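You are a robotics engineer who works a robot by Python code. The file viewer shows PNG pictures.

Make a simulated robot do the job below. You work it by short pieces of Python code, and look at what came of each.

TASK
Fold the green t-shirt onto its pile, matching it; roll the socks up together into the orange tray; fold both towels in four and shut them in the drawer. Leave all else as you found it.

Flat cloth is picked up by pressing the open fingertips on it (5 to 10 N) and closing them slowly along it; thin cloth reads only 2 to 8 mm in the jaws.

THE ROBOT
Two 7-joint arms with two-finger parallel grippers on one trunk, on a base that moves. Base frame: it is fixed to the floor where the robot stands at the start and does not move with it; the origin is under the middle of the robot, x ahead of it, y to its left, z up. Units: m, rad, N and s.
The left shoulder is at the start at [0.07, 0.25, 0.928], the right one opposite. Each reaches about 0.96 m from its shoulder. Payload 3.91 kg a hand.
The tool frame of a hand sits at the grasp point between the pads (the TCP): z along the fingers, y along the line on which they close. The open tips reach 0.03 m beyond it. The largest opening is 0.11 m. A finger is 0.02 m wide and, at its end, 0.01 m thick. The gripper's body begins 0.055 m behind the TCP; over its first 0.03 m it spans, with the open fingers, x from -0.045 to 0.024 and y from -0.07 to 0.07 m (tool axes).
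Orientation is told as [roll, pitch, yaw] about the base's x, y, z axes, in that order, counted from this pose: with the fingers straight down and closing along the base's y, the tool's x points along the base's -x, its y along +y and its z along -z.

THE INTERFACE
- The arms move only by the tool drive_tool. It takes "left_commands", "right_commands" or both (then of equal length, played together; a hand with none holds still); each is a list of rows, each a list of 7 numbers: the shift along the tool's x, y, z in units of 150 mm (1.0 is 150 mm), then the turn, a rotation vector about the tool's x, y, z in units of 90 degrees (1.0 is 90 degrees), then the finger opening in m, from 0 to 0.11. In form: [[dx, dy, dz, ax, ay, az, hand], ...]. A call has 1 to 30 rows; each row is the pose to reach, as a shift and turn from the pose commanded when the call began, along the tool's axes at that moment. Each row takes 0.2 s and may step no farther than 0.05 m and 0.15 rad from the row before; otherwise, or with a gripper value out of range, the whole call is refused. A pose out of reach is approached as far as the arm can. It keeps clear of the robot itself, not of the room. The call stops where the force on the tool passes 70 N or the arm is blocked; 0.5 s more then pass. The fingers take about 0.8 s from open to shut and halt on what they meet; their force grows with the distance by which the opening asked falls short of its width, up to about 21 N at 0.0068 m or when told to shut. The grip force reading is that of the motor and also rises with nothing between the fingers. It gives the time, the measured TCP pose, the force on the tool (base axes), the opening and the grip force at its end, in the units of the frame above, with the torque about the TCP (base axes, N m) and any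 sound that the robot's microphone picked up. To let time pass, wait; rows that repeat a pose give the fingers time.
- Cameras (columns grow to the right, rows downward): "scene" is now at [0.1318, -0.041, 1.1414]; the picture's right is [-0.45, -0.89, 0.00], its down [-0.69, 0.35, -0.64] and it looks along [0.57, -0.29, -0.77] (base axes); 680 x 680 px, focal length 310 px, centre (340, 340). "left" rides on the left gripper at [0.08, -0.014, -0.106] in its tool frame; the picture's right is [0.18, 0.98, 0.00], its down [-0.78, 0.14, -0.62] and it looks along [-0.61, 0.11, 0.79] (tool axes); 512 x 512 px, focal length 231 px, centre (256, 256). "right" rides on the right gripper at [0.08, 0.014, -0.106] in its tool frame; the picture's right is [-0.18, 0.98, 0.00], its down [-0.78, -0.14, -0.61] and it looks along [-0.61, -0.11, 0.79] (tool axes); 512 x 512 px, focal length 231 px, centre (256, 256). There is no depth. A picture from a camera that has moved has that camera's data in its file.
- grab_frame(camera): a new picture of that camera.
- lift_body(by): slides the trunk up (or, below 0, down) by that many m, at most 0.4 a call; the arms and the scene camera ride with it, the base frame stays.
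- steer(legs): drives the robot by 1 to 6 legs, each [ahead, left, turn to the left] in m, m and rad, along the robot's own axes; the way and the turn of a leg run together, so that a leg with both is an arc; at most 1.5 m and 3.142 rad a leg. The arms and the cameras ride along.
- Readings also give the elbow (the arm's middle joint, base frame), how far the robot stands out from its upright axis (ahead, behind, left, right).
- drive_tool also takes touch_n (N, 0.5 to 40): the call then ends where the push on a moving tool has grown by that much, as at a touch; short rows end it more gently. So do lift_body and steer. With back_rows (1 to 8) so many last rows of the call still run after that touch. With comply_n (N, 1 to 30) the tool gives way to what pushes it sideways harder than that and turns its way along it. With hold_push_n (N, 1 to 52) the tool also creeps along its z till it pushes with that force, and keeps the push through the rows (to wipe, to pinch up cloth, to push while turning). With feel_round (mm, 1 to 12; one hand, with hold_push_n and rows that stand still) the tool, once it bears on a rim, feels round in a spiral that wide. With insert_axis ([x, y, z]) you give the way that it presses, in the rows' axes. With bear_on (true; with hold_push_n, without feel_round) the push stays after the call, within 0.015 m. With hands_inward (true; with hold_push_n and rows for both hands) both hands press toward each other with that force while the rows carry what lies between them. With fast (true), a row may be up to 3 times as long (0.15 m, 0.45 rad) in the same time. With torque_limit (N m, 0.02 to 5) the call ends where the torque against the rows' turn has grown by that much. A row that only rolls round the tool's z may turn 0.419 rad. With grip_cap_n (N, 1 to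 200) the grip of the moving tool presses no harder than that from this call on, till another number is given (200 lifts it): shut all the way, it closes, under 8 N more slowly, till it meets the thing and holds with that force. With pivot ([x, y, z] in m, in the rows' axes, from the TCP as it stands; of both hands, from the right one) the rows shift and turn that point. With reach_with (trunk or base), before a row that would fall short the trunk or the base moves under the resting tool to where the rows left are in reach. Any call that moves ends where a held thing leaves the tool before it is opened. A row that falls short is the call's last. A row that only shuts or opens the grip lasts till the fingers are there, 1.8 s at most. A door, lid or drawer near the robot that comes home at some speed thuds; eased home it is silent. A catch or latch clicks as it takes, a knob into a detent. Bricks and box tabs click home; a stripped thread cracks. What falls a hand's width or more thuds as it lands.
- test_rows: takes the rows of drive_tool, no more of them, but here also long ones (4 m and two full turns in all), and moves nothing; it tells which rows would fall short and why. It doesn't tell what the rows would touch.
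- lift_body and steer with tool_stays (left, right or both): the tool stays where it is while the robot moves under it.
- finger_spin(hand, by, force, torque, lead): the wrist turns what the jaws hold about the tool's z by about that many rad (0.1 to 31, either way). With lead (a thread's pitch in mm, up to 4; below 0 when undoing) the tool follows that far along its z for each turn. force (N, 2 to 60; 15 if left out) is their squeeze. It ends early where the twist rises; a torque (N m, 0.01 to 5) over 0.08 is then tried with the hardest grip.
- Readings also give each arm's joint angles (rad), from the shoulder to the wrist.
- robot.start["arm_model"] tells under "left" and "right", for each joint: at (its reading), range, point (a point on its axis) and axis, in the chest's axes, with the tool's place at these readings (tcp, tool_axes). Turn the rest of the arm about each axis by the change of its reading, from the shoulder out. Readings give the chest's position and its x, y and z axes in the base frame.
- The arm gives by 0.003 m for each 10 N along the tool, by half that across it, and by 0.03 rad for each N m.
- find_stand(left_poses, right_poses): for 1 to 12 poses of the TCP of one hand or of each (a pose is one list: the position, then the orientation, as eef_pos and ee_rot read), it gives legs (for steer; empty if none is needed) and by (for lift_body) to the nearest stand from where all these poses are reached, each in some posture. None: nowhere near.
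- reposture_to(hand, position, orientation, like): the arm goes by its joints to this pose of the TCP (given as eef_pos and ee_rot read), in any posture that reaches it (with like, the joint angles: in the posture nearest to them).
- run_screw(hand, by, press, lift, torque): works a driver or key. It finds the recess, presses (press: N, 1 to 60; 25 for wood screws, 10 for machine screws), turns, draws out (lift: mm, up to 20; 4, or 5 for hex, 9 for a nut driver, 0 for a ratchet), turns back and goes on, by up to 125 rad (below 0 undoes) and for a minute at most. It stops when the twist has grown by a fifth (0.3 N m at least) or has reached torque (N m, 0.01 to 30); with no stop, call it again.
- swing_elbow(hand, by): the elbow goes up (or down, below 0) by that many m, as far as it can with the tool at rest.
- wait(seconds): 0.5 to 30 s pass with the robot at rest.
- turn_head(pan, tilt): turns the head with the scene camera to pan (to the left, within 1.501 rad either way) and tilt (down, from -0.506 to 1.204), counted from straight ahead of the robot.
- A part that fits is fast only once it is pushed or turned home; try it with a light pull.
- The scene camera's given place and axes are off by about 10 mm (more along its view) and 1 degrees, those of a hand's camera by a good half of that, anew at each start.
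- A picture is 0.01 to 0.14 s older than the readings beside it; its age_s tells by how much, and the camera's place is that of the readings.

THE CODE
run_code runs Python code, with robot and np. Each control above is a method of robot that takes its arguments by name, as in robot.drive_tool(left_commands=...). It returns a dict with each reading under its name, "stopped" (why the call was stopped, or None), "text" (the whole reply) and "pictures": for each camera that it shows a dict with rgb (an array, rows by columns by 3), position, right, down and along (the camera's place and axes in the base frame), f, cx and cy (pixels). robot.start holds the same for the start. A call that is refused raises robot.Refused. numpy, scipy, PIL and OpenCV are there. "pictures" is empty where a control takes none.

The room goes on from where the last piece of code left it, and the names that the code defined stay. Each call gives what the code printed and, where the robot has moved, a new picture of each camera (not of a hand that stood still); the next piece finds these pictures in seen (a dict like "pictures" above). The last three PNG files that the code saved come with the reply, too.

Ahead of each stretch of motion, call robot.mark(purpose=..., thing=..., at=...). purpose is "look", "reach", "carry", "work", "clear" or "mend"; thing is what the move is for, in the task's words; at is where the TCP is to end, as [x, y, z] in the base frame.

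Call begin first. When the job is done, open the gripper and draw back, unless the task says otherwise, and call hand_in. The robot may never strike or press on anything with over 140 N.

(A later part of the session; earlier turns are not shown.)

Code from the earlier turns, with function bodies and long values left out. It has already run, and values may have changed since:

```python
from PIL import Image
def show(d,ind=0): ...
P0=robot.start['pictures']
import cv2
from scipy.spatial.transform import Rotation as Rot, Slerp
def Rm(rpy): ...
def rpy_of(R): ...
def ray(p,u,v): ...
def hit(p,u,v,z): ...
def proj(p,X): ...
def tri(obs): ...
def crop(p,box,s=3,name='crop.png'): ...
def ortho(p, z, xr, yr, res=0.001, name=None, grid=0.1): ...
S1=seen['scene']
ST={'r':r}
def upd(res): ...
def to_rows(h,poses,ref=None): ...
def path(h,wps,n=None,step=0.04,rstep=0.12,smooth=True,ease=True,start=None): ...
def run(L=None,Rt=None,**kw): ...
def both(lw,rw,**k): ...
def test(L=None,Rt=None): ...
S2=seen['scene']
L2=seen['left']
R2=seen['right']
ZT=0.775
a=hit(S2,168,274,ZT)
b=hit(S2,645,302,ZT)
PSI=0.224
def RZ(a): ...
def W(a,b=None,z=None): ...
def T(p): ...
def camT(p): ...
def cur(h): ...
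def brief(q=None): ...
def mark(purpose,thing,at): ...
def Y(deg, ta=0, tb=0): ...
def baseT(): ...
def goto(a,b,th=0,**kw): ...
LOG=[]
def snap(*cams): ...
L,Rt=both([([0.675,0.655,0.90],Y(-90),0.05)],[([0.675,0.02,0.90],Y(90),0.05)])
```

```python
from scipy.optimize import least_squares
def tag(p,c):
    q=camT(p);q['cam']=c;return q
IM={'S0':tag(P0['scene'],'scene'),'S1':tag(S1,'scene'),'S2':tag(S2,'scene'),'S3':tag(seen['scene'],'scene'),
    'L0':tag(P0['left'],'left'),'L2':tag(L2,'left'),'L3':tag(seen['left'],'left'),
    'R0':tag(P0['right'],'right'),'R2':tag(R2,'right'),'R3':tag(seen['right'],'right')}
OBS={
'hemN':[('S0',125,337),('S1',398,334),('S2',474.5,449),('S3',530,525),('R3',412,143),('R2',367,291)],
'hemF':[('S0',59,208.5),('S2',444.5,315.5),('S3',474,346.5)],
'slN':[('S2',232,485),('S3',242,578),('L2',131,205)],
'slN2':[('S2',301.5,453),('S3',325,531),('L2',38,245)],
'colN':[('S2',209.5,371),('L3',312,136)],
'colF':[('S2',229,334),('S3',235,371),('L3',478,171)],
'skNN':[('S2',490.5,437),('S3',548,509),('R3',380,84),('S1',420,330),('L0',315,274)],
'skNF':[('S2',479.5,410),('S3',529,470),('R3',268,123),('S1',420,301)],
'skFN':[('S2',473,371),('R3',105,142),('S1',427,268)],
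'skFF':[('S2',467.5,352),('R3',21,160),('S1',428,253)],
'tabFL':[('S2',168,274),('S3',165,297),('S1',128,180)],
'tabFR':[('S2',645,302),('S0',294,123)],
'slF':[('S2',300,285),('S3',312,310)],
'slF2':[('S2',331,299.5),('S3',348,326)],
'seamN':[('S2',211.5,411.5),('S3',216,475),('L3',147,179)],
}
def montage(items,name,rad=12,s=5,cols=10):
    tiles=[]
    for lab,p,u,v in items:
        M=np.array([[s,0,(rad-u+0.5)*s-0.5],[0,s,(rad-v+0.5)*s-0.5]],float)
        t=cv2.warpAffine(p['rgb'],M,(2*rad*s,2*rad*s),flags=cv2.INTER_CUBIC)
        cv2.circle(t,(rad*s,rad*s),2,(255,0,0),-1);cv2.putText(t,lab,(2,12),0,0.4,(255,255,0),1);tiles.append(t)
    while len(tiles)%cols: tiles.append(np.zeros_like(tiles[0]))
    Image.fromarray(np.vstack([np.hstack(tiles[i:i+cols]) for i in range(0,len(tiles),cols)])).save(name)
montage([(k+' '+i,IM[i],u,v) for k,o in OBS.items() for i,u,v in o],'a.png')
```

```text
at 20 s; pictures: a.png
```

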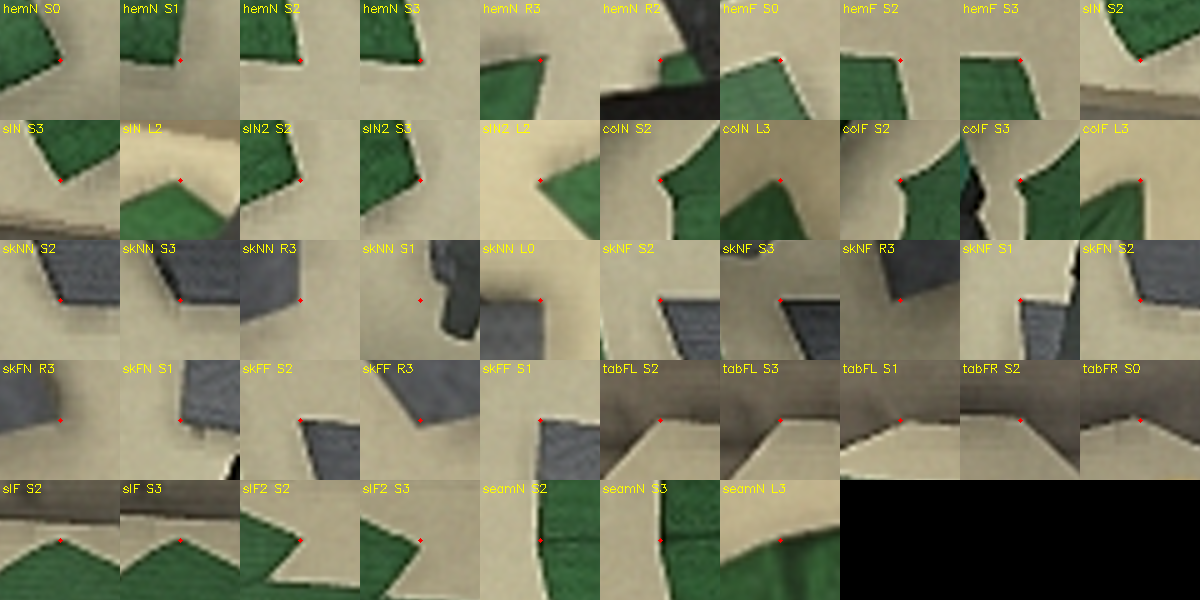

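```python
OBS['skNN']=[o for o in OBS['skNN'] if o[0]!='S1']
CAL={c:np.zeros(7) for c in('scene','left','right')}
def corr(p,cal=None):
    if p.get('corr'): return p
    c=(cal or CAL)[p['cam']]
    M=np.stack([p['right'],p['down'],p['along']],1)
    q=dict(p);q['position']=p['position']+M@c[:3]
    M2=M@Rot.from_rotvec(c[3:6]).as_matrix()
    q['right'],q['down'],q['along']=M2.T;q['f']=p['f']*(1+c[6]);q['corr']=True;q['raw']=p
    return q
EXTRA=[]  # (picture,u,v,X,sigma_px)
def fit(z0=0.775,zs=0.05,verbose=True):
    keys=list(OBS)
    X0=np.array([hit(IM[OBS[k][0][0]],*OBS[k][0][1:],0.775)[:2] for k in keys])
    def unpack(x):
        return {c:x[7*i:7*i+7] for i,c in enumerate(('scene','left','right'))},x[21],x[22:].reshape(-1,2)
    def res(x,det=False):
        cal,z,X=unpack(x);out=[]
        C={i:corr(p,cal) for i,p in IM.items()}
        for k,xy in zip(keys,X):
            zz=z+(0 if k.startswith('tab') else 0.005 if k.startswith('sk') else 0.003)
            for i,u,v in OBS[k]:
                e=proj(C[i],[*xy,zz])-[u,v]
                if det: print(k,i,e.round(1),end='; ')
                out+=list(e/(0.7 if i[0]=='S' else 2.0))
            if det: print(xy.round(3))
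        for p,u,v,Xw,sg in EXTRA:
            e=proj(corr(p,cal),Xw)-[u,v]; out+=list(e/sg)
            if det: print('extra',p['cam'],e.round(1))
        for c,k in(('scene',1),('left',.6),('right',.6)):
            out+=list(cal[c]/(np.array([.006,.006,.01,.012,.012,.012,.005])*k))
        out.append((z-z0)/zs)
        return np.array(out)
    s=least_squares(res,np.r_[np.zeros(21),0.775,X0.ravel()],x_scale=0.01,loss='soft_l1')
    cal,z,X=unpack(s.x)
    if verbose:
        res(s.x,True)
        for c in cal: print(c,cal[c].round(4))
        print('z',z)
    return cal,z,dict(zip(keys,X))
cal,z,PT=fit()
CAL.update(cal)
for i,h in(('L3','left'),('R3','right')):
    p,R,g=cur(h)
    print(h,[proj(corr(IM[i]),p+R@[0,s*(g/2+0.004),0.03]).round(1) for s in(-1,1)],[proj(IM[i],p+R@[0,s*(g/2+0.004),0.03]).round(1) for s in(-1,1)])
    print(' scene',[proj(corr(IM['S3']),p+R@[0,s*(g/2+0.004),0.03]).round(1) for s in(-1,1)])
crop(IM['L3'],(160,180,360,320),5,'a.png');crop(IM['R3'],(160,180,360,320),5,'b.png')
```

```text
hemN S0 [ 0.2 -0.2]; hemN S1 [-0.8  0.8]; hemN S2 [-0.1 -0.2]; hemN S3 [ 0.1 -0.2]; hemN R3 [-0.1 -0.4]; hemN R2 [ 0. -0.]; [ 0.547 -0.   ]
hemF S0 [ 0.1 -0.2]; hemF S2 [-1.1 -0.3]; hemF S3 [0.3 0.4]; [1.039 0.003]
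slN S2 [-0.6 -0.1]; slN S3 [0.5 0.2]; slN L2 [0.1 1.2]; [0.41  0.528]
slN2 S2 [ 0.  -0.2]; slN2 S3 [0.  0.3]; slN2 L2 [0.2 1.4]; [0.496 0.395]
colN S2 [ 0.1 -0.8]; colN L3 [-1.1 -0.4]; [0.712 0.703]
colF S2 [ 0.1 -0.1]; colF S3 [-0.1  0.3]; colF L3 [0.3 0.3]; [0.867 0.704]
skNN S2 [0.4 0.5]; skNN S3 [-0.1 -0. ]; skNN R3 [-1.3 -0. ]; skNN L0 [ 0.6 -0.5]; [ 0.579 -0.044]
skNF S2 [-0.2 -0.7]; skNF S3 [0.5 0. ]; skNF R3 [ 1.5 -0.1]; skNF S1 [-0.1 -0.4]; [ 0.657 -0.035]
skFN S2 [-0.1  0.1]; skFN R3 [-0.4 -0. ]; skFN S1 [-0.   0.3]; [ 0.788 -0.045]
skFF S2 [0.2 0.1]; skFF R3 [ 0.  -0.1]; skFF S1 [-0.1 -0.3]; [ 0.863 -0.045]
tabFL S2 [-0.8  0.2]; tabFL S3 [ 0.  -0.1]; tabFL S1 [0.7 0.3]; [1.192 1.085]
tabFR S2 [0.1 0.2]; tabFR S0 [-0.2 -0.3]; [ 1.202 -0.748]
slF S2 [-0.   0.1]; slF S3 [ 0. -0.]; [1.168 0.532]
slF2 S2 [ 0.3 -0.8]; slF2 S3 [-0.3  0.6]; [1.093 0.4  ]
seamN S2 [-0.3  0.5]; seamN S3 [ 0.4 -0.2]; seamN L3 [ 0.4 -0.6]; [0.579 0.643]
scene [-0.0033 -0.0045 -0.0221 -0.0073  0.002  -0.0057 -0.0033]
left [ 0.0012  0.0019  0.0006 -0.0036  0.0042 -0.0062  0.0001]
right [-0.0024 -0.004   0.0011  0.0016 -0.0024 -0.0018  0.    ]
z 0.7981082915240553
left [array([212.5, 216.2]), array([295. , 229.9])] [array([215.3, 220.4]), array([297.4, 233.3])]
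 scene [array([214.4, 429.2]), array([224.1, 407. ])]
right [array([218.9, 239.8]), array([301.8, 227.1])] [array([215.1, 233.9]), array([297.3, 221. ])]
 scene [array([509.3, 432.9]), array([517.6, 458.3])]
at 20 s; pictures: a.png, b.png
```

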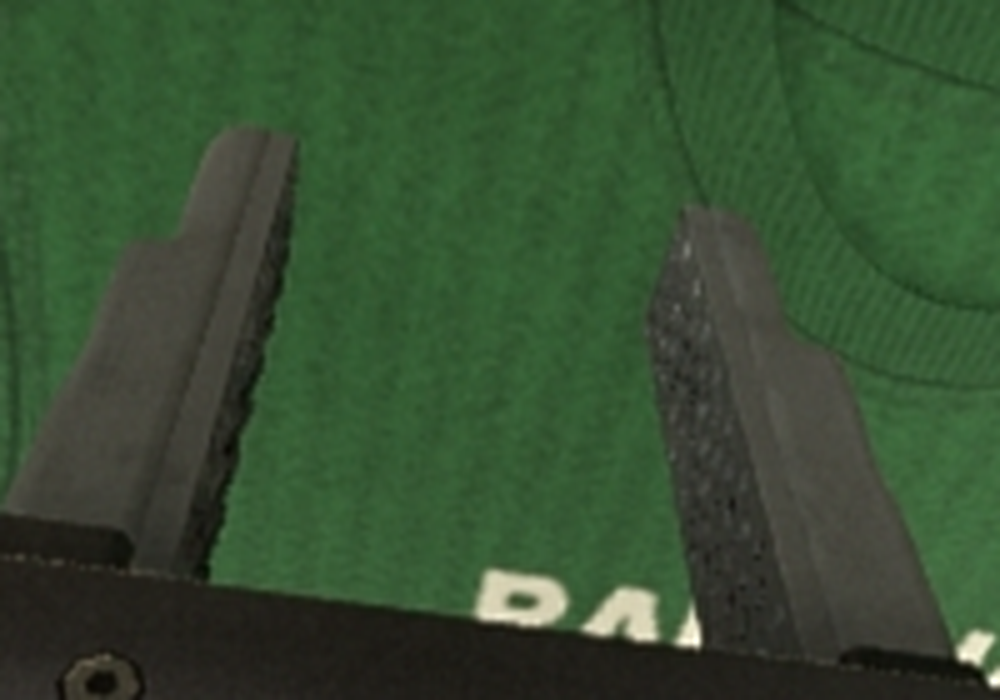

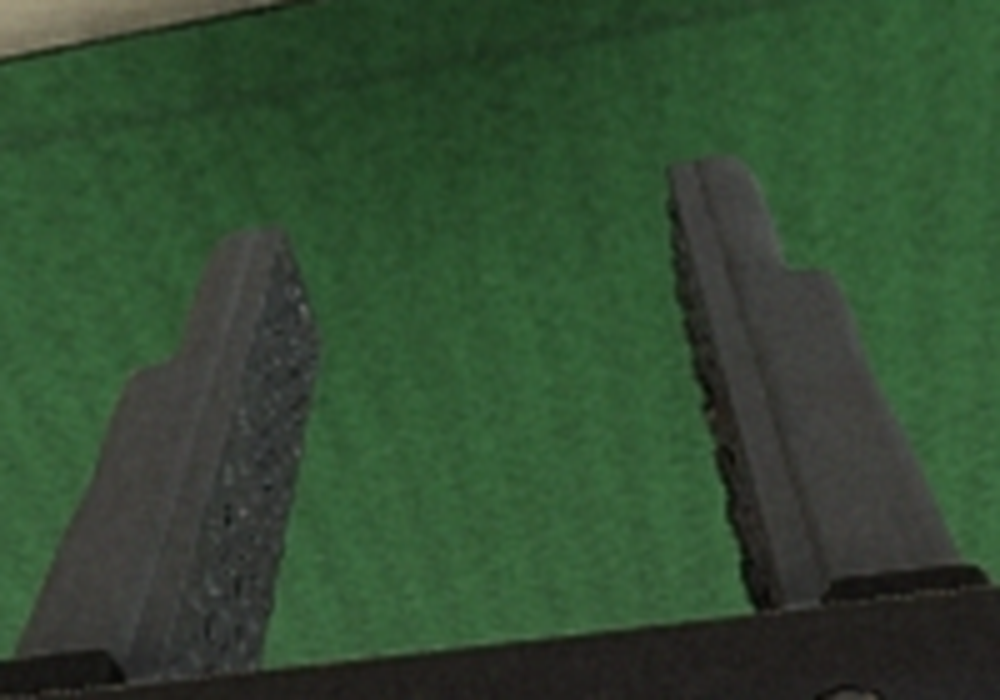

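```python
ZT=0.798
def snap(*cams):
    out=[]
    for c in cams:
        q=robot.grab_frame(camera=c); p=tag(q['pictures'][c],c); p['r']=ST['r']; p=corr(p); out.append(p); LOG.append(p)
    return out if len(out)>1 else out[0]
def last(c):
    p=tag(seen[c],c); p['r']=ST['r']; return corr(p)
C={i:corr(p) for i,p in IM.items()}
crop(C['S3'],(40,310,240,470),6,'a.png')
ortho(C['S2'],ZT+0.045,(0.55,1.1),(0.65,1.15),0.0007,'b.png',grid=0.05)
ortho(C['S3'],ZT+0.003,(0.35,1.25),(-0.3,1.15),0.0012,'c.png')
print(tri([(C['S2'],167.5,381.5),(C['S3'],166,439),(C['S1'],64,241)]))
print(tri([(C['S2'],169.5,391.5),(C['S3'],167,449),(C['S1'],69,259.5)]))
print(tri([(C['S2'],218,305),(C['S1'],156,194.5)]))
print(tri([(C['S2'],143,298.5),(C['S1'],81,186)]))
print(tri([(C['S2'],73,369),(C['S3'],55,422)]))
```

```text
(array([0.62353707, 0.75842104, 0.85420297]), [array([ 1. , -0.5]), array([ 0.2, -0.7]), array([-1.7,  0.8])])
(array([0.62185631, 0.77261157, 0.80934495]), [array([-0. ,  0.3]), array([ 0.4, -0.6]), array([-0.5,  0.1])])
(array([0.94730173, 0.7598394 , 0.85090634]), [array([-0.2,  0.2]), array([ 0.3, -0.2])])
(array([0.94412292, 1.017342  , 0.85771129]), [array([-0.6,  0.6]), array([ 0.8, -0.5])])
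(array([0.63789857, 1.03195807, 0.8506006 ]), [array([0., 0.]), array([-0.1,  0. ])])
at 20 s; pictures: a.png, b.png, c.png
```

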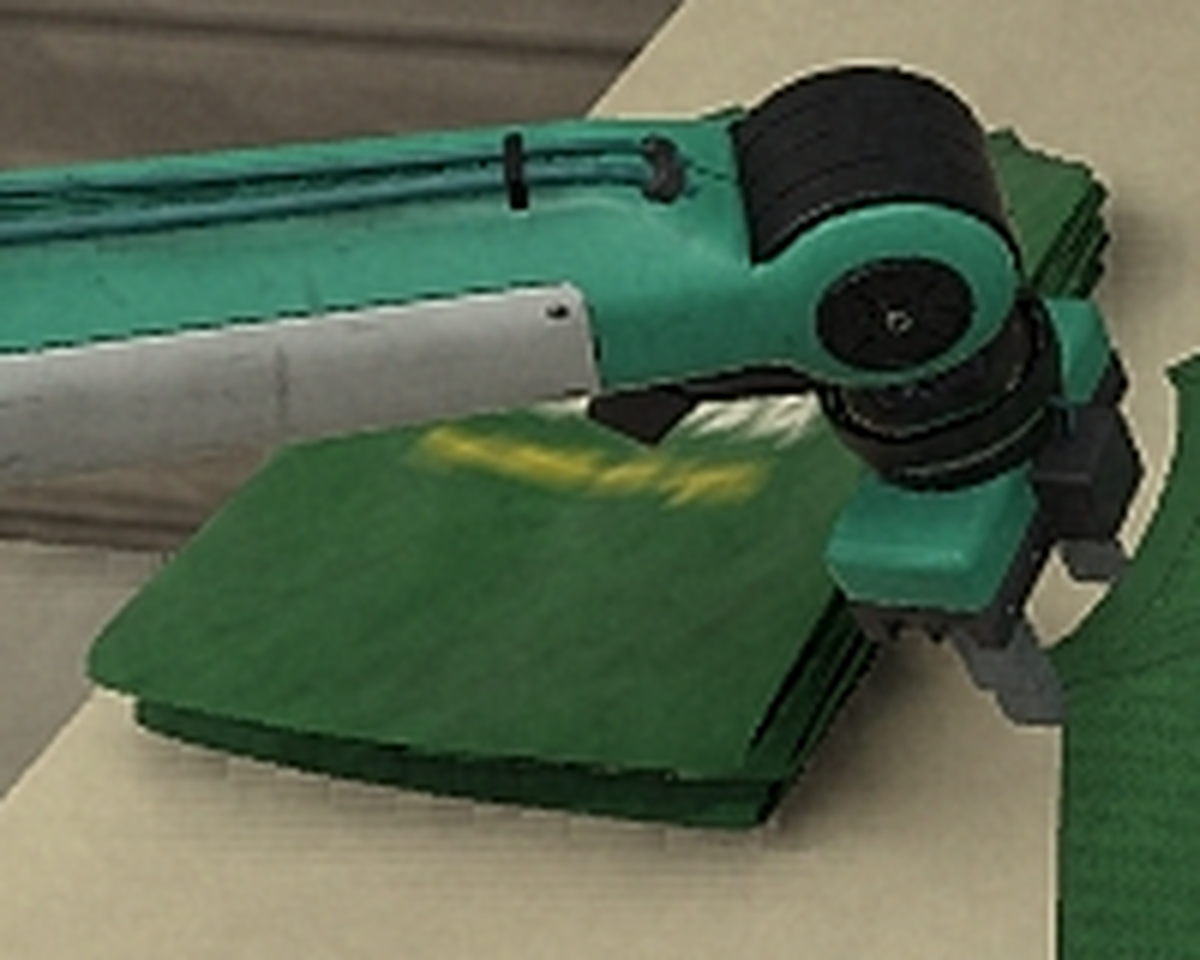

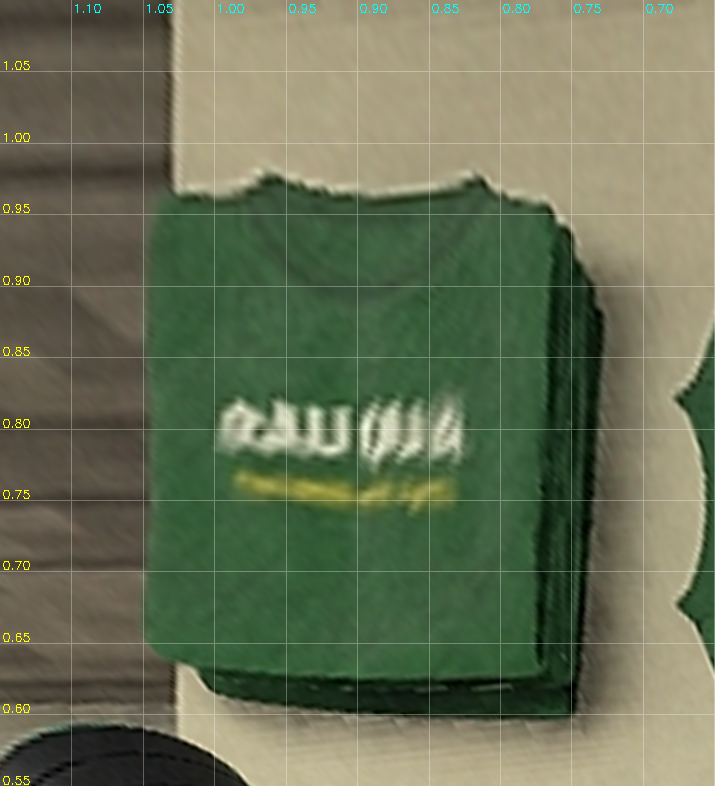

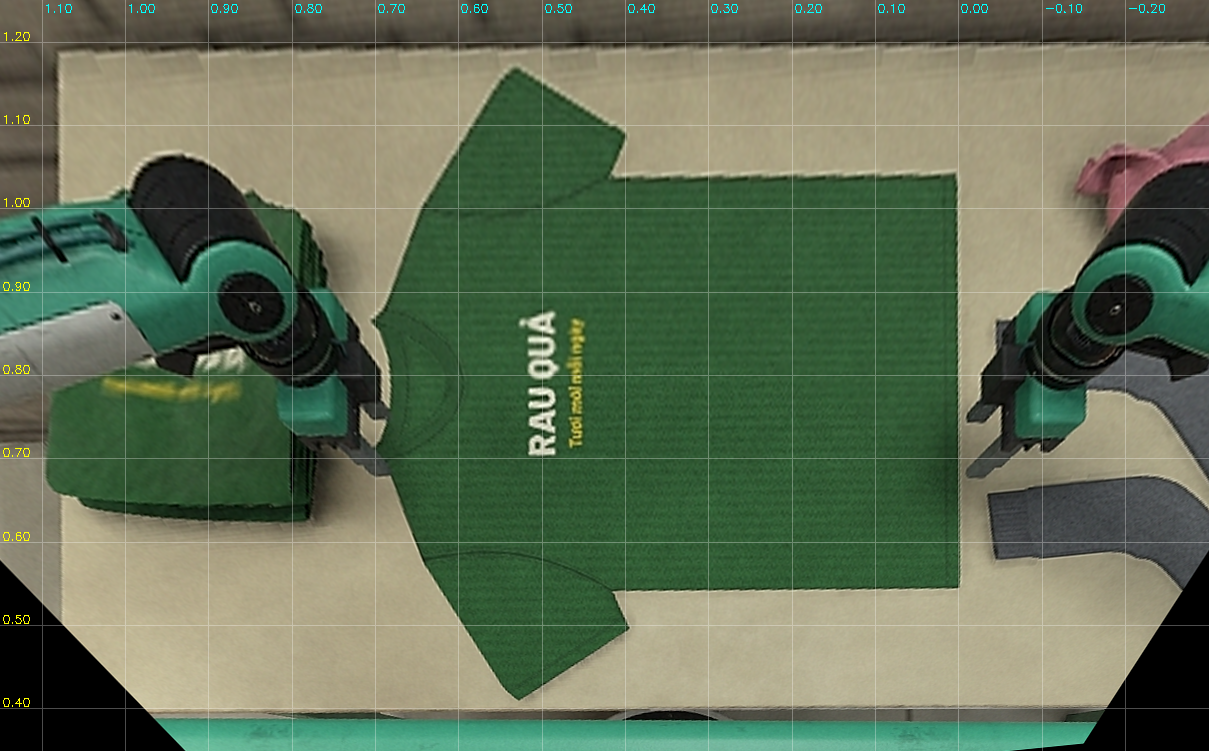

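```python
mark("reach","green t-shirt",[0.653,0.648,0.828])
L,Rt=both([([0.653,0.648,0.86],Y(-90),0.05),([0.653,0.648,0.838],None,None)],[([0.653,0.021,0.86],Y(90),0.05),([0.653,0.021,0.838],None,None)],step=0.02)
run(L,Rt); brief()
def hold(h,gaps):
    p,R,_=cur(h); return [(p,R,g) for g in gaps]
run(hold('left',[0.05]*9),hold('right',[0.05]*9),hold_push_n=7); brief()
```

```text
t 21.8 stopped None baseT [0.19  0.342] -0.001 chestz 1.2291
  left [0.6518 0.6479 0.8376] [ 0.002  0.002 -1.57 ] F [ 0.6 -0.1  0.1] gap 0.049 gf 0.0 elb [0.46 0.93 1.17]
  right [0.6533 0.021  0.8376] [0.002 0.    1.57 ] F [-0.4  0.4  0.5] gap 0.049 gf 0.1 elb [ 0.45 -0.25  1.18]
  >> left joints allow a turn about the tool's z of: [2.443, -3.665]
  >> right joints allow a turn about the tool's z of: [3.665, -2.443]
t 23.7 stopped None baseT [0.19  0.342] -0.001 chestz 1.2292
  left [0.6519 0.6476 0.8279] [ 1.000e-03  0.000e+00 -1.572e+00] F [0.3 1.1 7.4] gap 0.049 gf 0.0 elb [0.46 0.93 1.17]
  right [0.6529 0.021  0.8317] [-0.     0.002  1.57 ] F [-0.2 -0.5  7.8] gap 0.049 gf 0.0 elb [ 0.46 -0.25  1.18]
  >> left joints allow a turn about the tool's z of: [2.443, -3.665]
  >> right joints allow a turn about the tool's z of: [3.665, -2.443]
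at 24 s; pictures: scene, right, left
```

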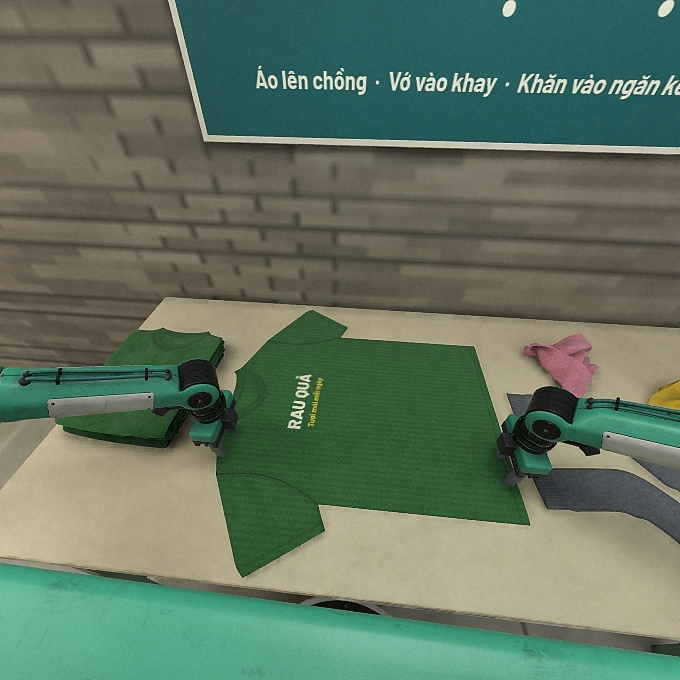

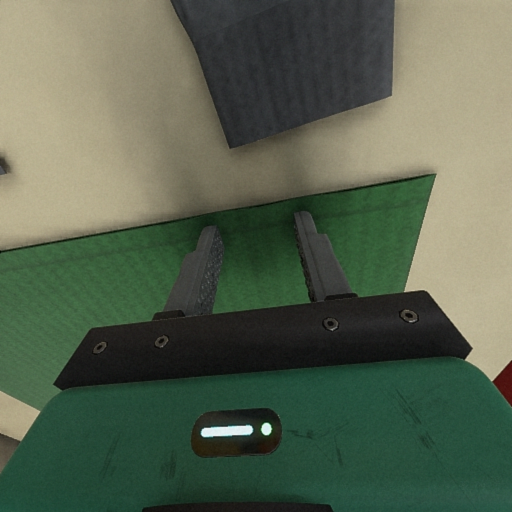

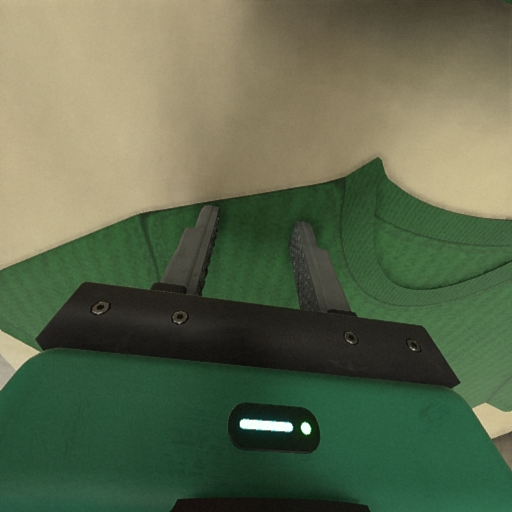

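```python
gs=list(np.linspace(0.05,0,9)[1:])+[0,0]
run(hold('left',gs),hold('right',gs),hold_push_n=7); brief()
snap('left','right')
Image.fromarray(np.hstack([LOG[-2]['rgb'],LOG[-1]['rgb']])).save('a.png')
mark("work","green t-shirt",[0.86,0.648,1.075])
L,Rt=both([([0.675,0.648,0.90],Y(-90),0)],[([0.675,0.021,0.90],Y(90),0)],step=0.02)
run(L,Rt); brief()
```

```text
t 32.1 stopped None baseT [0.19  0.342] -0.001 chestz 1.2291
  left [0.653  0.6478 0.828 ] [ 0.    -0.009 -1.577] F [ 0.9 -1.2  6.8] gap 0.0065 gf 3.6 elb [0.46 0.93 1.17]
  right [0.6538 0.0217 0.8321] [-0.003  0.002  1.572] F [-0.4 -0.1  6.9] gap 0.0065 gf 3.9 elb [ 0.46 -0.25  1.18]
  >> left joints allow a turn about the tool's z of: [2.443, -3.665]
  >> right joints allow a turn about the tool's z of: [3.665, -2.443]
t 33.6 stopped None baseT [0.19  0.342] -0.001 chestz 1.229
  left [0.6743 0.6474 0.8969] [-0.004  0.007 -1.568] F [ 0.6 -0.9 -0.2] gap 0.0058 gf 2.0 elb [0.46 0.93 1.19]
  right [0.6745 0.0209 0.8969] [-1.000e-03  2.000e-03  1.572e+00] F [-0.3  1.   0.1] gap 0.0058 gf 2.5 elb [ 0.45 -0.26  1.2 ]
  >> left joints allow a turn about the tool's z of: [2.443, -3.491]
  >> right joints allow a turn about the tool's z of: [3.665, -2.269]
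at 34 s; pictures: scene, right, left, a.png
```

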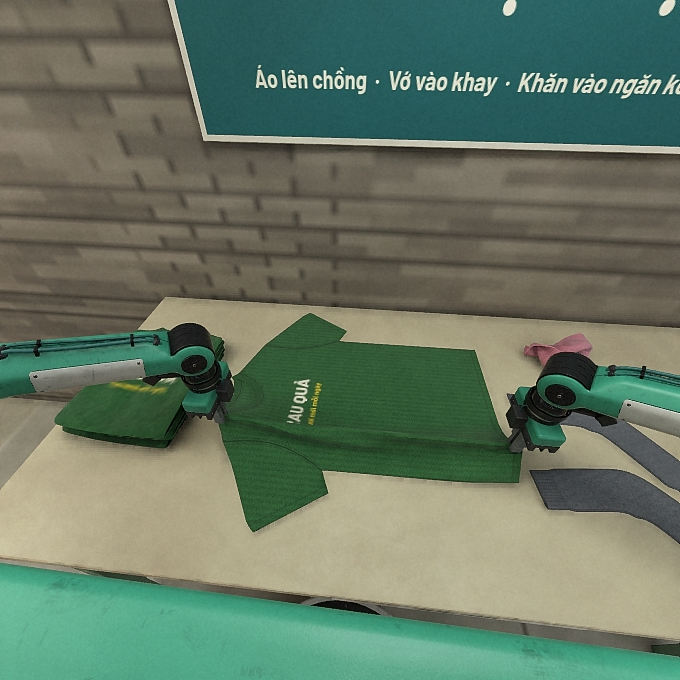

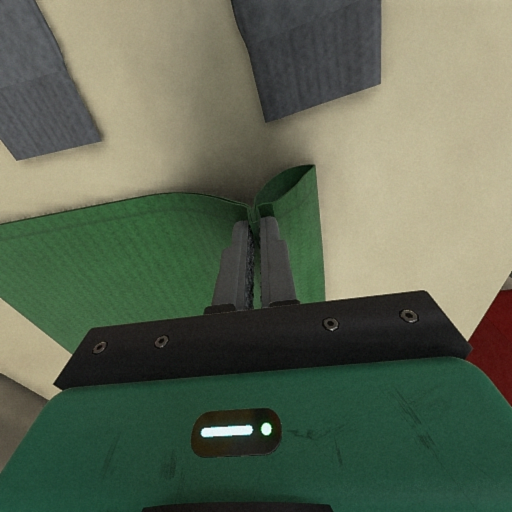

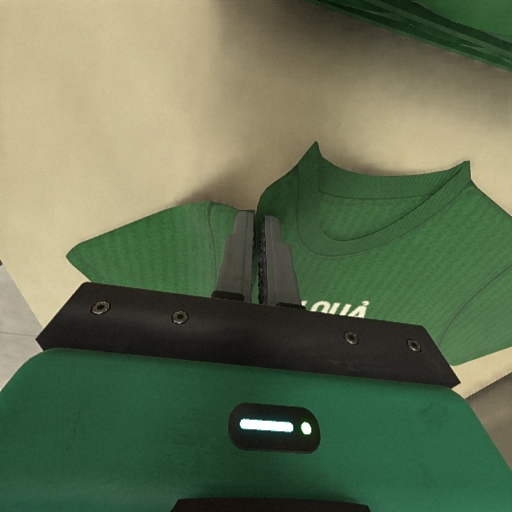

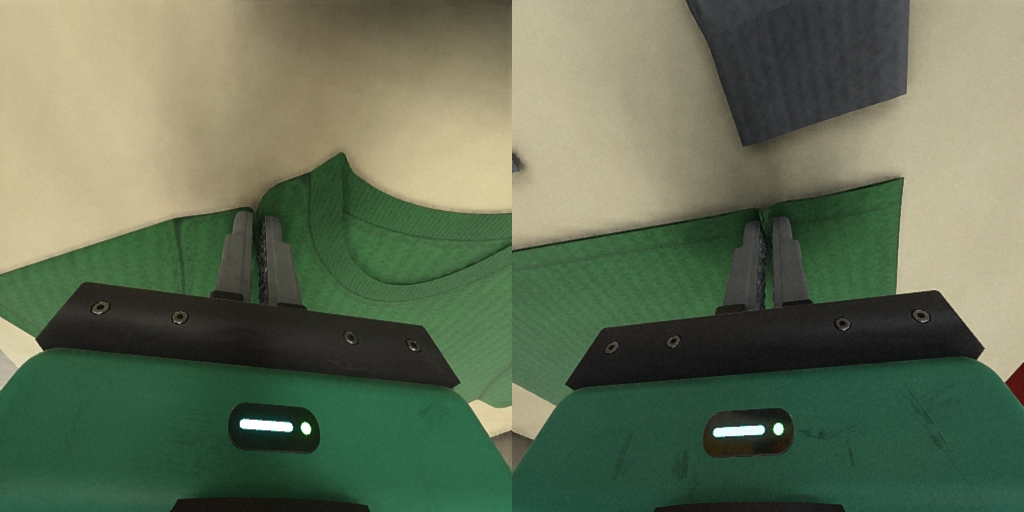

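```python
brief()
mark("work","green t-shirt",[0.86,0.651,1.085])
L,Rt=both([([0.76,0.650,0.99],Y(-90),0),([0.86,0.651,1.085],None,None)],[([0.76,0.019,0.99],Y(90),0),([0.86,0.018,1.085],None,None)],step=0.025)
run(L,Rt); brief()
```

```text
t 33.6 stopped None baseT [0.19  0.342] -0.001 chestz 1.229
  left [0.6743 0.6474 0.8969] [-0.004  0.007 -1.568] F [ 0.6 -0.9 -0.2] gap 0.0058 gf 2.0 elb [0.46 0.93 1.19]
  right [0.6745 0.0209 0.8969] [-1.000e-03  2.000e-03  1.572e+00] F [-0.3  1.   0.1] gap 0.0058 gf 2.5 elb [ 0.45 -0.26  1.2 ]
  >> left joints allow a turn about the tool's z of: [2.443, -3.491]
  >> right joints allow a turn about the tool's z of: [3.665, -2.269]
t 36.8 stopped None baseT [0.19  0.342] -0.001 chestz 1.2304
  left [0.8597 0.6514 1.0853] [ 0.     0.    -1.568] F [ 0.5 -1.5 -0.7] gap 0.0058 gf 2.3 elb [0.55 0.86 1.26]
  right [0.8606 0.0159 1.0843] [-0.    -0.007  1.572] F [-0.3  1.3  0.2] gap 0.0058 gf 2.9 elb [ 0.54 -0.19  1.27]
  >> left joints allow a turn about the tool's z of: [2.094, -3.84]
  >> right joints allow a turn about the tool's z of: [4.014, -1.92]
at 37 s; pictures: scene, right, left
```

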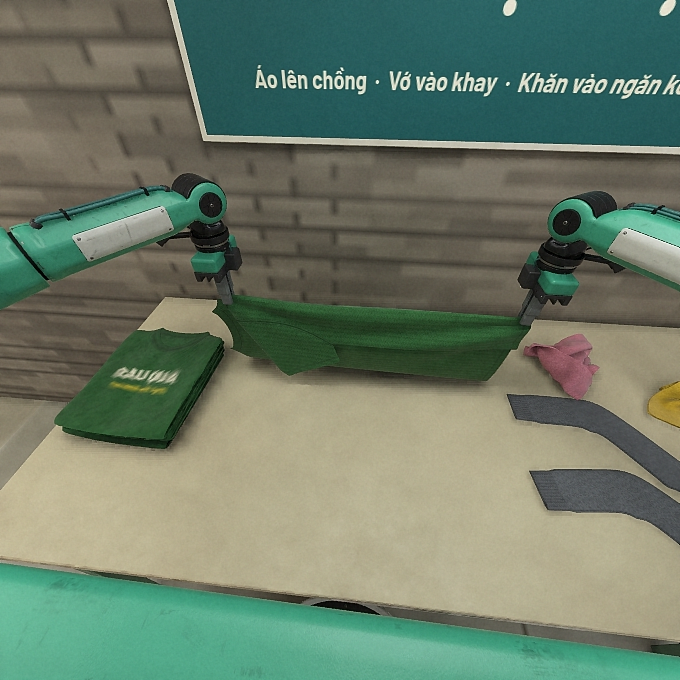

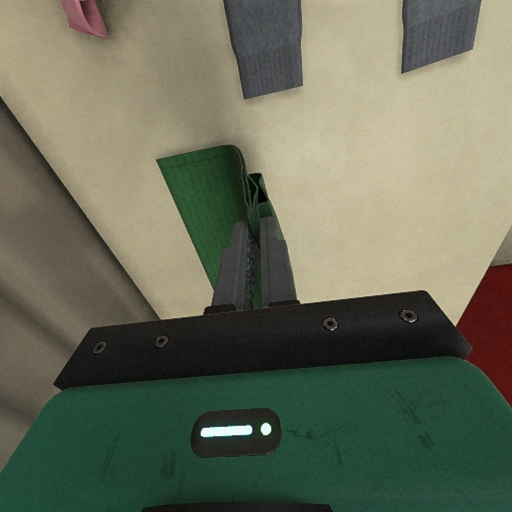

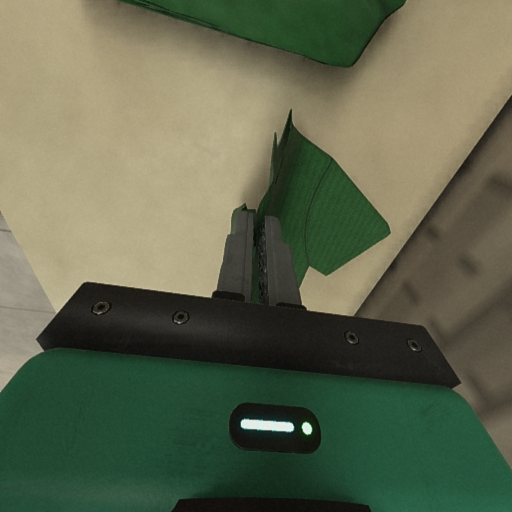

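```python
s=last('scene');l=last('left');rr=last('right')
crop(s,(200,270,550,400),4,'a.png')
for a in (0.84,0.86):
    o,d=ray(s,290,376);print(o+d*(a-o[0])/d[0])
print(hit(rr,157,159,ZT+0.004),hit(l,390,233,ZT+0.004),hit(l,325,275,ZT+0.004),hit(rr,238,147,ZT+0.004))
```

```text
[0.84       0.53464551 0.83493155]
[0.86       0.54174155 0.81004831]
[1.02168315 0.00816792 0.802     ] [1.15393781 0.53567537 0.802     ] [1.06907537 0.40314973 0.802     ] [0.8907147  0.01384652 0.802     ]
at 37 s; pictures: a.png
```

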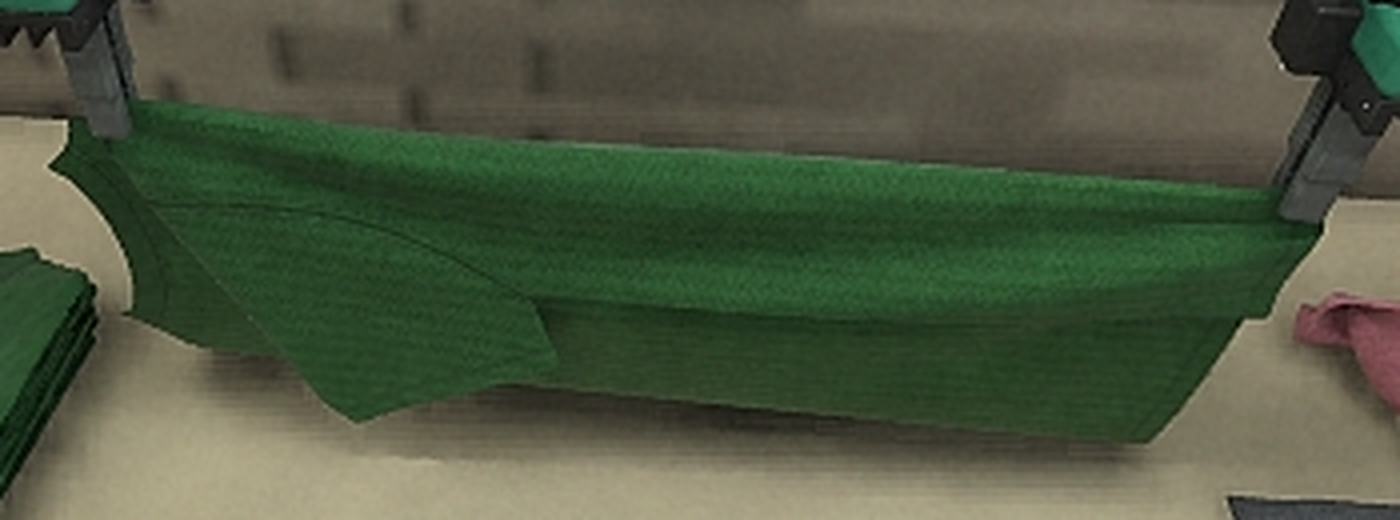

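```python
mark("work","green t-shirt",[0.612,0.651,0.842])
def wp(b,yaw): return [([0.85,b,1.05],Y(yaw),0),([0.80,b,1.0],Y(yaw,5),0),([0.70,b,0.905],Y(yaw,20),0),([0.64,b,0.855],Y(yaw,32),0),([0.612,b,0.842],Y(yaw,35),0)]
L,Rt=both(wp(0.651,-90),wp(0.017,90),step=0.02)
print(len(L));test(L,Rt)
run(L,Rt); brief()
```

```text
19
every row is in reach
t 42.0 stopped None baseT [0.19  0.342] -0.001 chestz 1.2282
  left [0.6122 0.6513 0.8413] [ 0.611 -0.002 -1.577] F [ 1.  -1.5 -0.4] gap 0.0058 gf 2.8 elb [0.38 0.97 1.16]
  right [0.6109 0.0183 0.8428] [-0.609  0.002  1.57 ] F [-0.   1.3  0.8] gap 0.0058 gf 1.9 elb [ 0.37 -0.29  1.17]
  >> left joints allow a turn about the tool's z of: [3.316, -4.887]
  >> right joints allow a turn about the tool's z of: [3.142, -3.316]
at 42 s; pictures: scene, right, left
```

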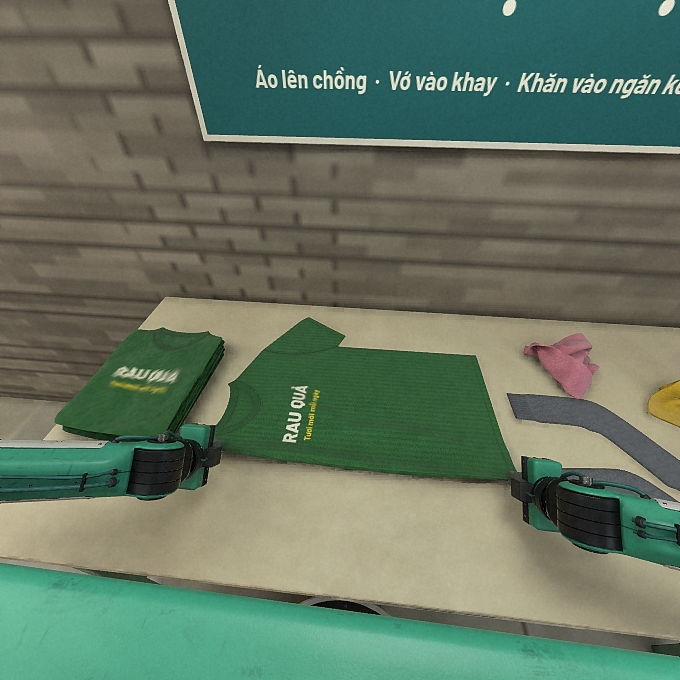

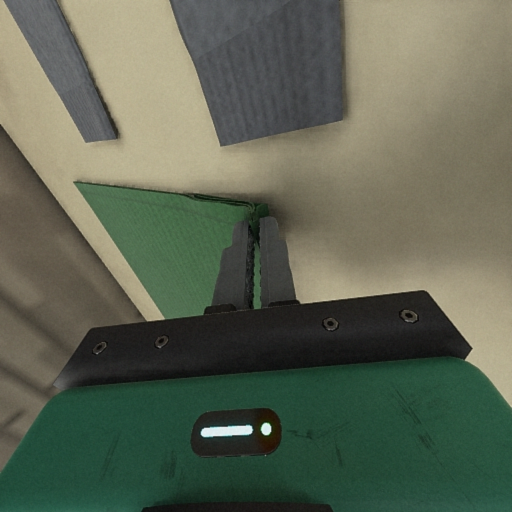

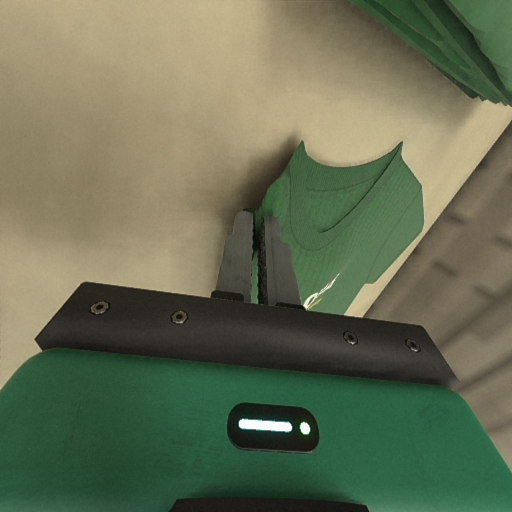

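```python
s=last('scene');l=last('left');rr=last('right')
ortho(s,ZT+0.005,(0.5,1.2),(-0.15,0.85),0.0008,'a.png',grid=0.05)
print(hit(s,476,355,ZT+0.004),hit(rr,74,182,ZT+0.004),hit(l,303,140,ZT+0.01),hit(l,403,141,ZT+0.004),hit(s,227,382,ZT+0.004))
```

```text
[1.00215447 0.00597901 0.802     ] [0.99474689 0.01163945 0.802     ] [0.66397117 0.70205027 0.808     ] [0.81332823 0.70393291 0.802     ] [0.82512504 0.71127458 0.802     ]
at 42 s; pictures: a.png
```

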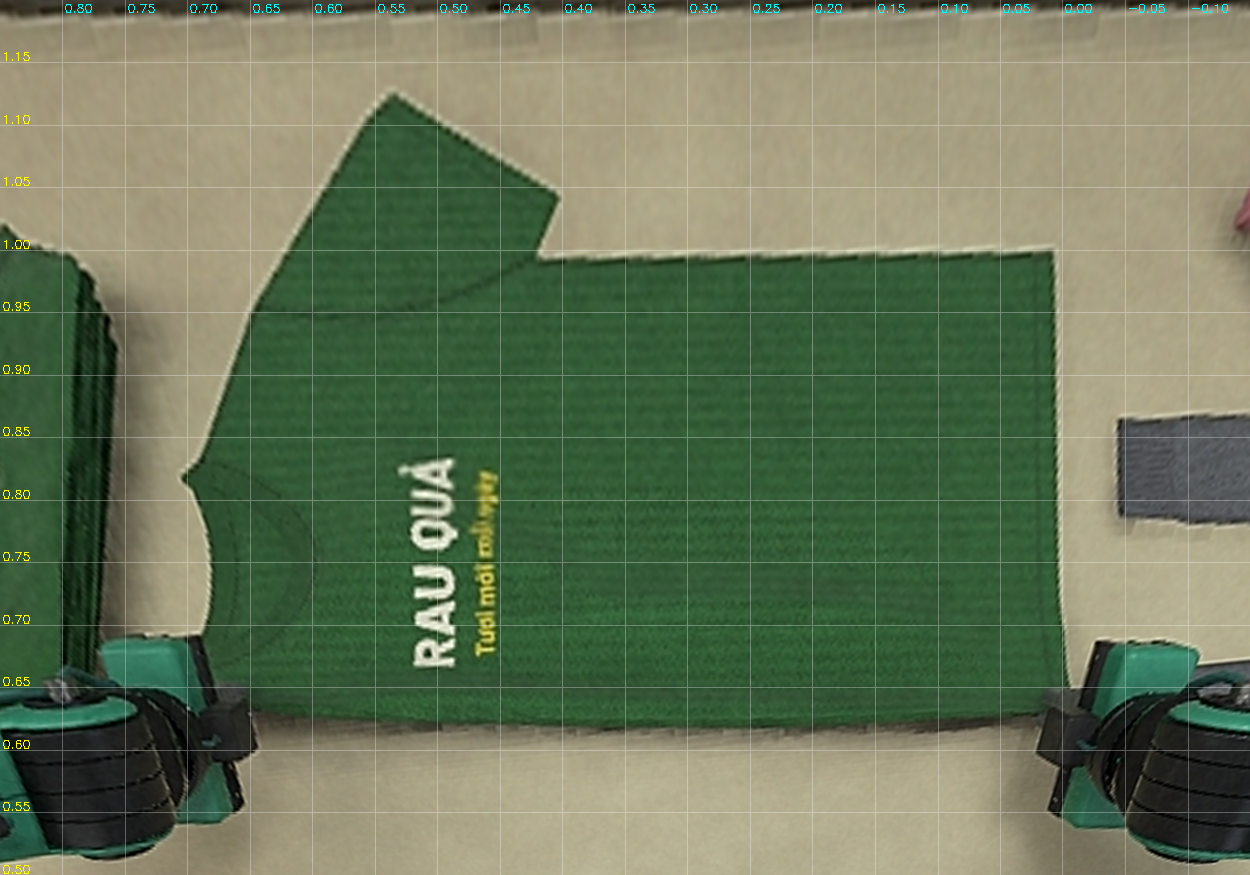

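```python
def release_then(h,back,wps,gap=0.026,step=0.035):
    p,R,g=cur(h)
    pre=[(p,R,gap*0.6),(p,R,gap),(p-R[:,2]*0.012,R,gap)]
    st=(p-R[:,2]*0.012,R,gap)
    return pre,st,[(p-R[:,2]*back,R,gap)]+wps
def rel2(lw,rw,back=0.05,gap=0.026,step=0.035):
    pl,sl,wl=release_then('left',back,lw,gap);pr,sr,wr=release_then('right',back,rw,gap)
    n=max(len(path('left',wl,start=sl,step=step)),len(path('right',wr,start=sr,step=step)))
    return pl+path('left',wl,start=sl,n=n),pr+path('right',wr,start=sr,n=n)
mark("reach","green t-shirt",[0.882,0.646,0.83])
L,Rt=rel2([([0.66,0.648,0.915],Y(-90,20),0.04),([0.85,0.646,0.90],Y(-90),0.05),([0.882,0.646,0.865],None,None)],
          [([0.66,0.022,0.915],Y(90,20),0.04),([0.855,0.027,0.90],Y(90),0.05),([0.888,0.027,0.865],None,None)])
test(L,Rt);run(L,Rt);brief()
s,l,rr=snap('scene','left','right')
ortho(s,ZT+0.005,(0.5,1.2),(-0.15,0.85),0.0008,'a.png',grid=0.05)
```

```text
every row is in reach
t 46.1 stopped None baseT [0.19  0.342] -0.001 chestz 1.2297
  left [0.8816 0.6478 0.8648] [ 2.000e-03 -1.000e-03 -1.565e+00] F [ 1.  -0.7  0.1] gap 0.0486 gf 0.1 elb [0.57 0.83 1.17]
  right [0.8883 0.0256 0.8646] [-0.002  0.002  1.572] F [-0.3 -0.   0.8] gap 0.0497 gf 0.0 elb [ 0.57 -0.15  1.17]
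  >> left joints allow a turn about the tool's z of: [1.92, -4.014]
  >> right joints allow a turn about the tool's z of: [4.014, -1.92]
at 46 s; pictures: scene, right, left, a.png
```

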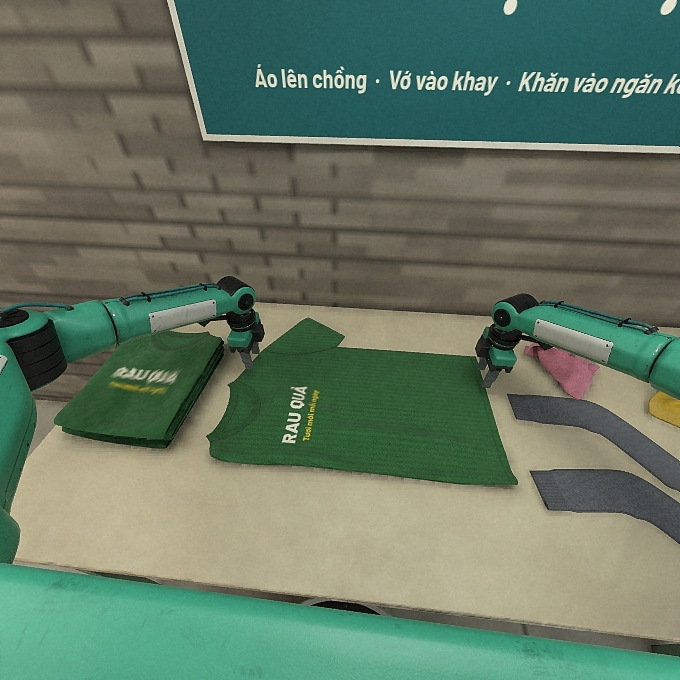

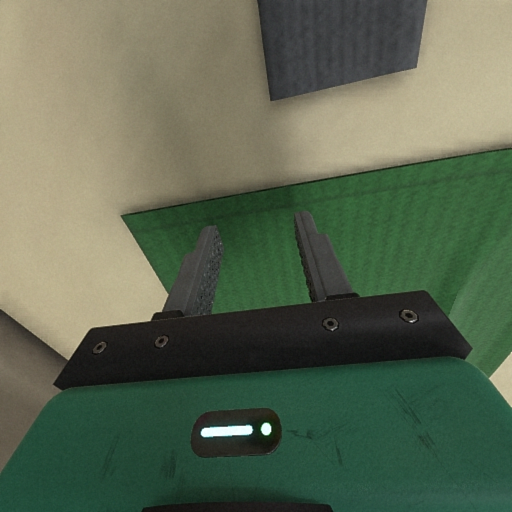

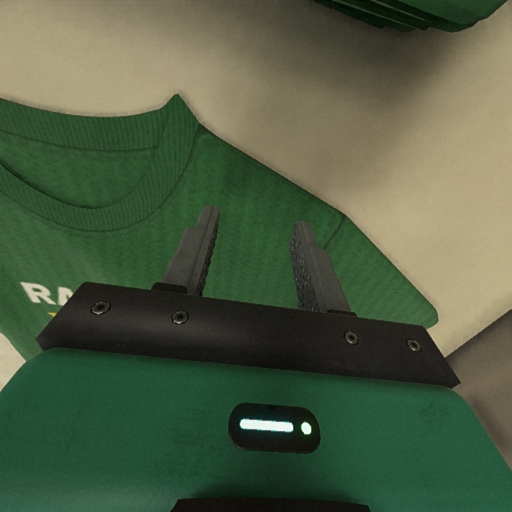

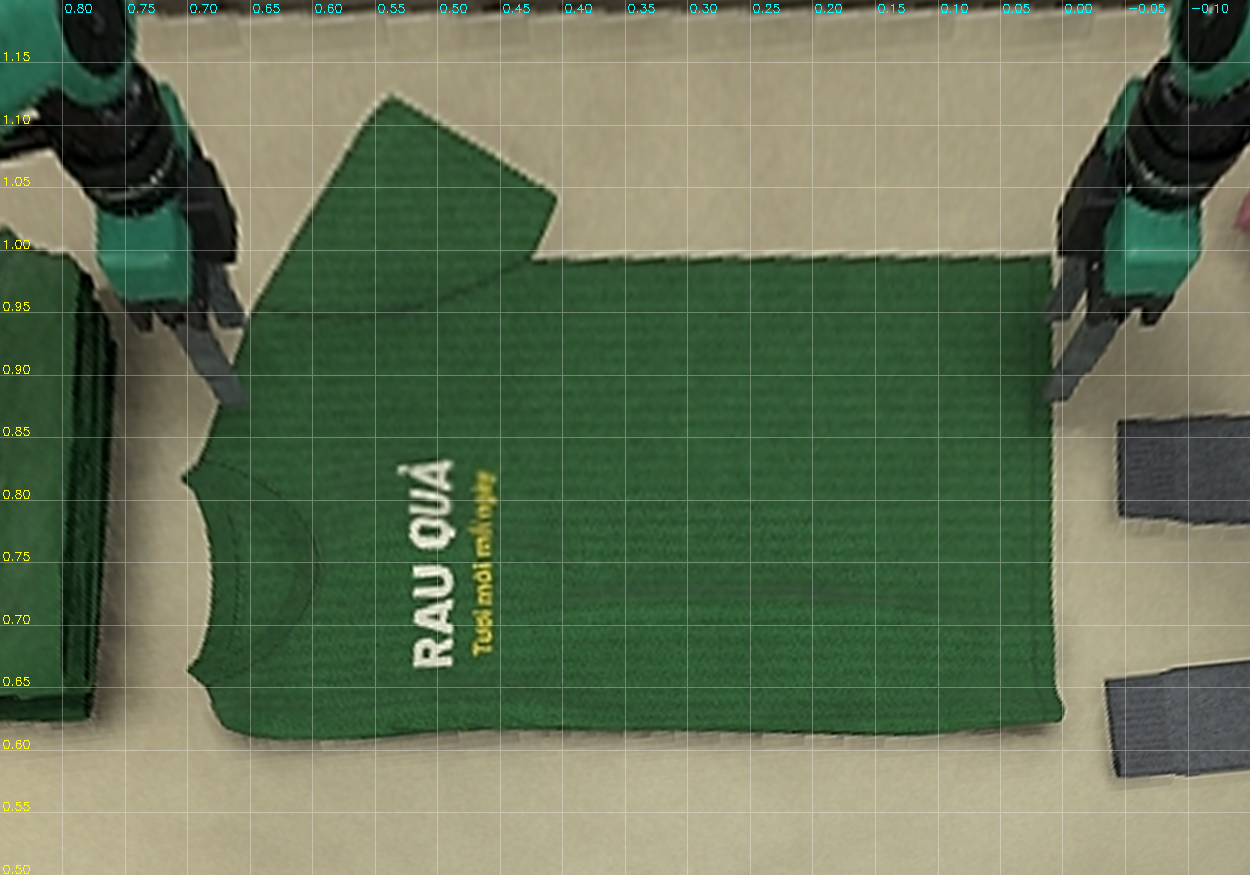

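```python
ZP={'left':0.828,'right':0.832}
def pinch(hs,g0=0.05,n=5,f=7,pre=6):
    gs=[g0]*pre+list(np.linspace(g0,0.014,n)[1:])+[0]
    run(hold('left',gs) if 'left' in hs else None,hold('right',gs) if 'right' in hs else None,hold_push_n=f)
L,Rt=both([([0.884,0.648,0.834],Y(-90),0.05)],[([0.888,0.029,0.838],Y(90),0.05)],step=0.015)
run(L,Rt); pinch(('left','right')); brief()
mark("work","green t-shirt",[0.68,0.651,1.07])
L,Rt=both([([0.875,0.648,0.86],Y(-90),0),([0.79,0.650,0.965],None,0),([0.68,0.651,1.07],None,None)],[([0.879,0.029,0.862],Y(90),0),([0.794,0.027,0.965],None,0),([0.684,0.026,1.07],None,None)],step=0.025)
run(L,Rt); brief()
```

```text
t 55.3 stopped None baseT [0.19  0.342] -0.001 chestz 1.2294
  left [0.885  0.6477 0.827 ] [ 0.002 -0.002 -1.575] F [-1.1  0.3  8.2] gap 0.004 gf 7.2 elb [0.58 0.82 1.14]
  right [0.8882 0.0298 0.8307] [-0.002 -0.     1.57 ] F [-0.8  0.1  6. ] gap 0.0047 gf 20.8 elb [ 0.58 -0.14  1.15]
  >> left joints allow a turn about the tool's z of: [1.92, -4.014]
  >> right joints allow a turn about the tool's z of: [4.014, -1.92]
t 58.6 stopped None baseT [0.19  0.342] -0.001 chestz 1.2289
  left [0.6806 0.6495 1.0667] [-0.005  0.    -1.564] F [ 0.8 -1.2 -0.6] gap 0.004 gf 7.2 elb [0.45 0.94 1.25]
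  right [0.6845 0.0249 1.0683] [0.003 0.    1.57 ] F [-0.2  1.1  0.3] gap 0.0047 gf 21.0 elb [ 0.45 -0.26  1.25]
  >> left joints allow a turn about the tool's z of: [2.269, -3.491]
  >> right joints allow a turn about the tool's z of: [3.665, -2.269]
at 59 s; pictures: scene, right, left
```

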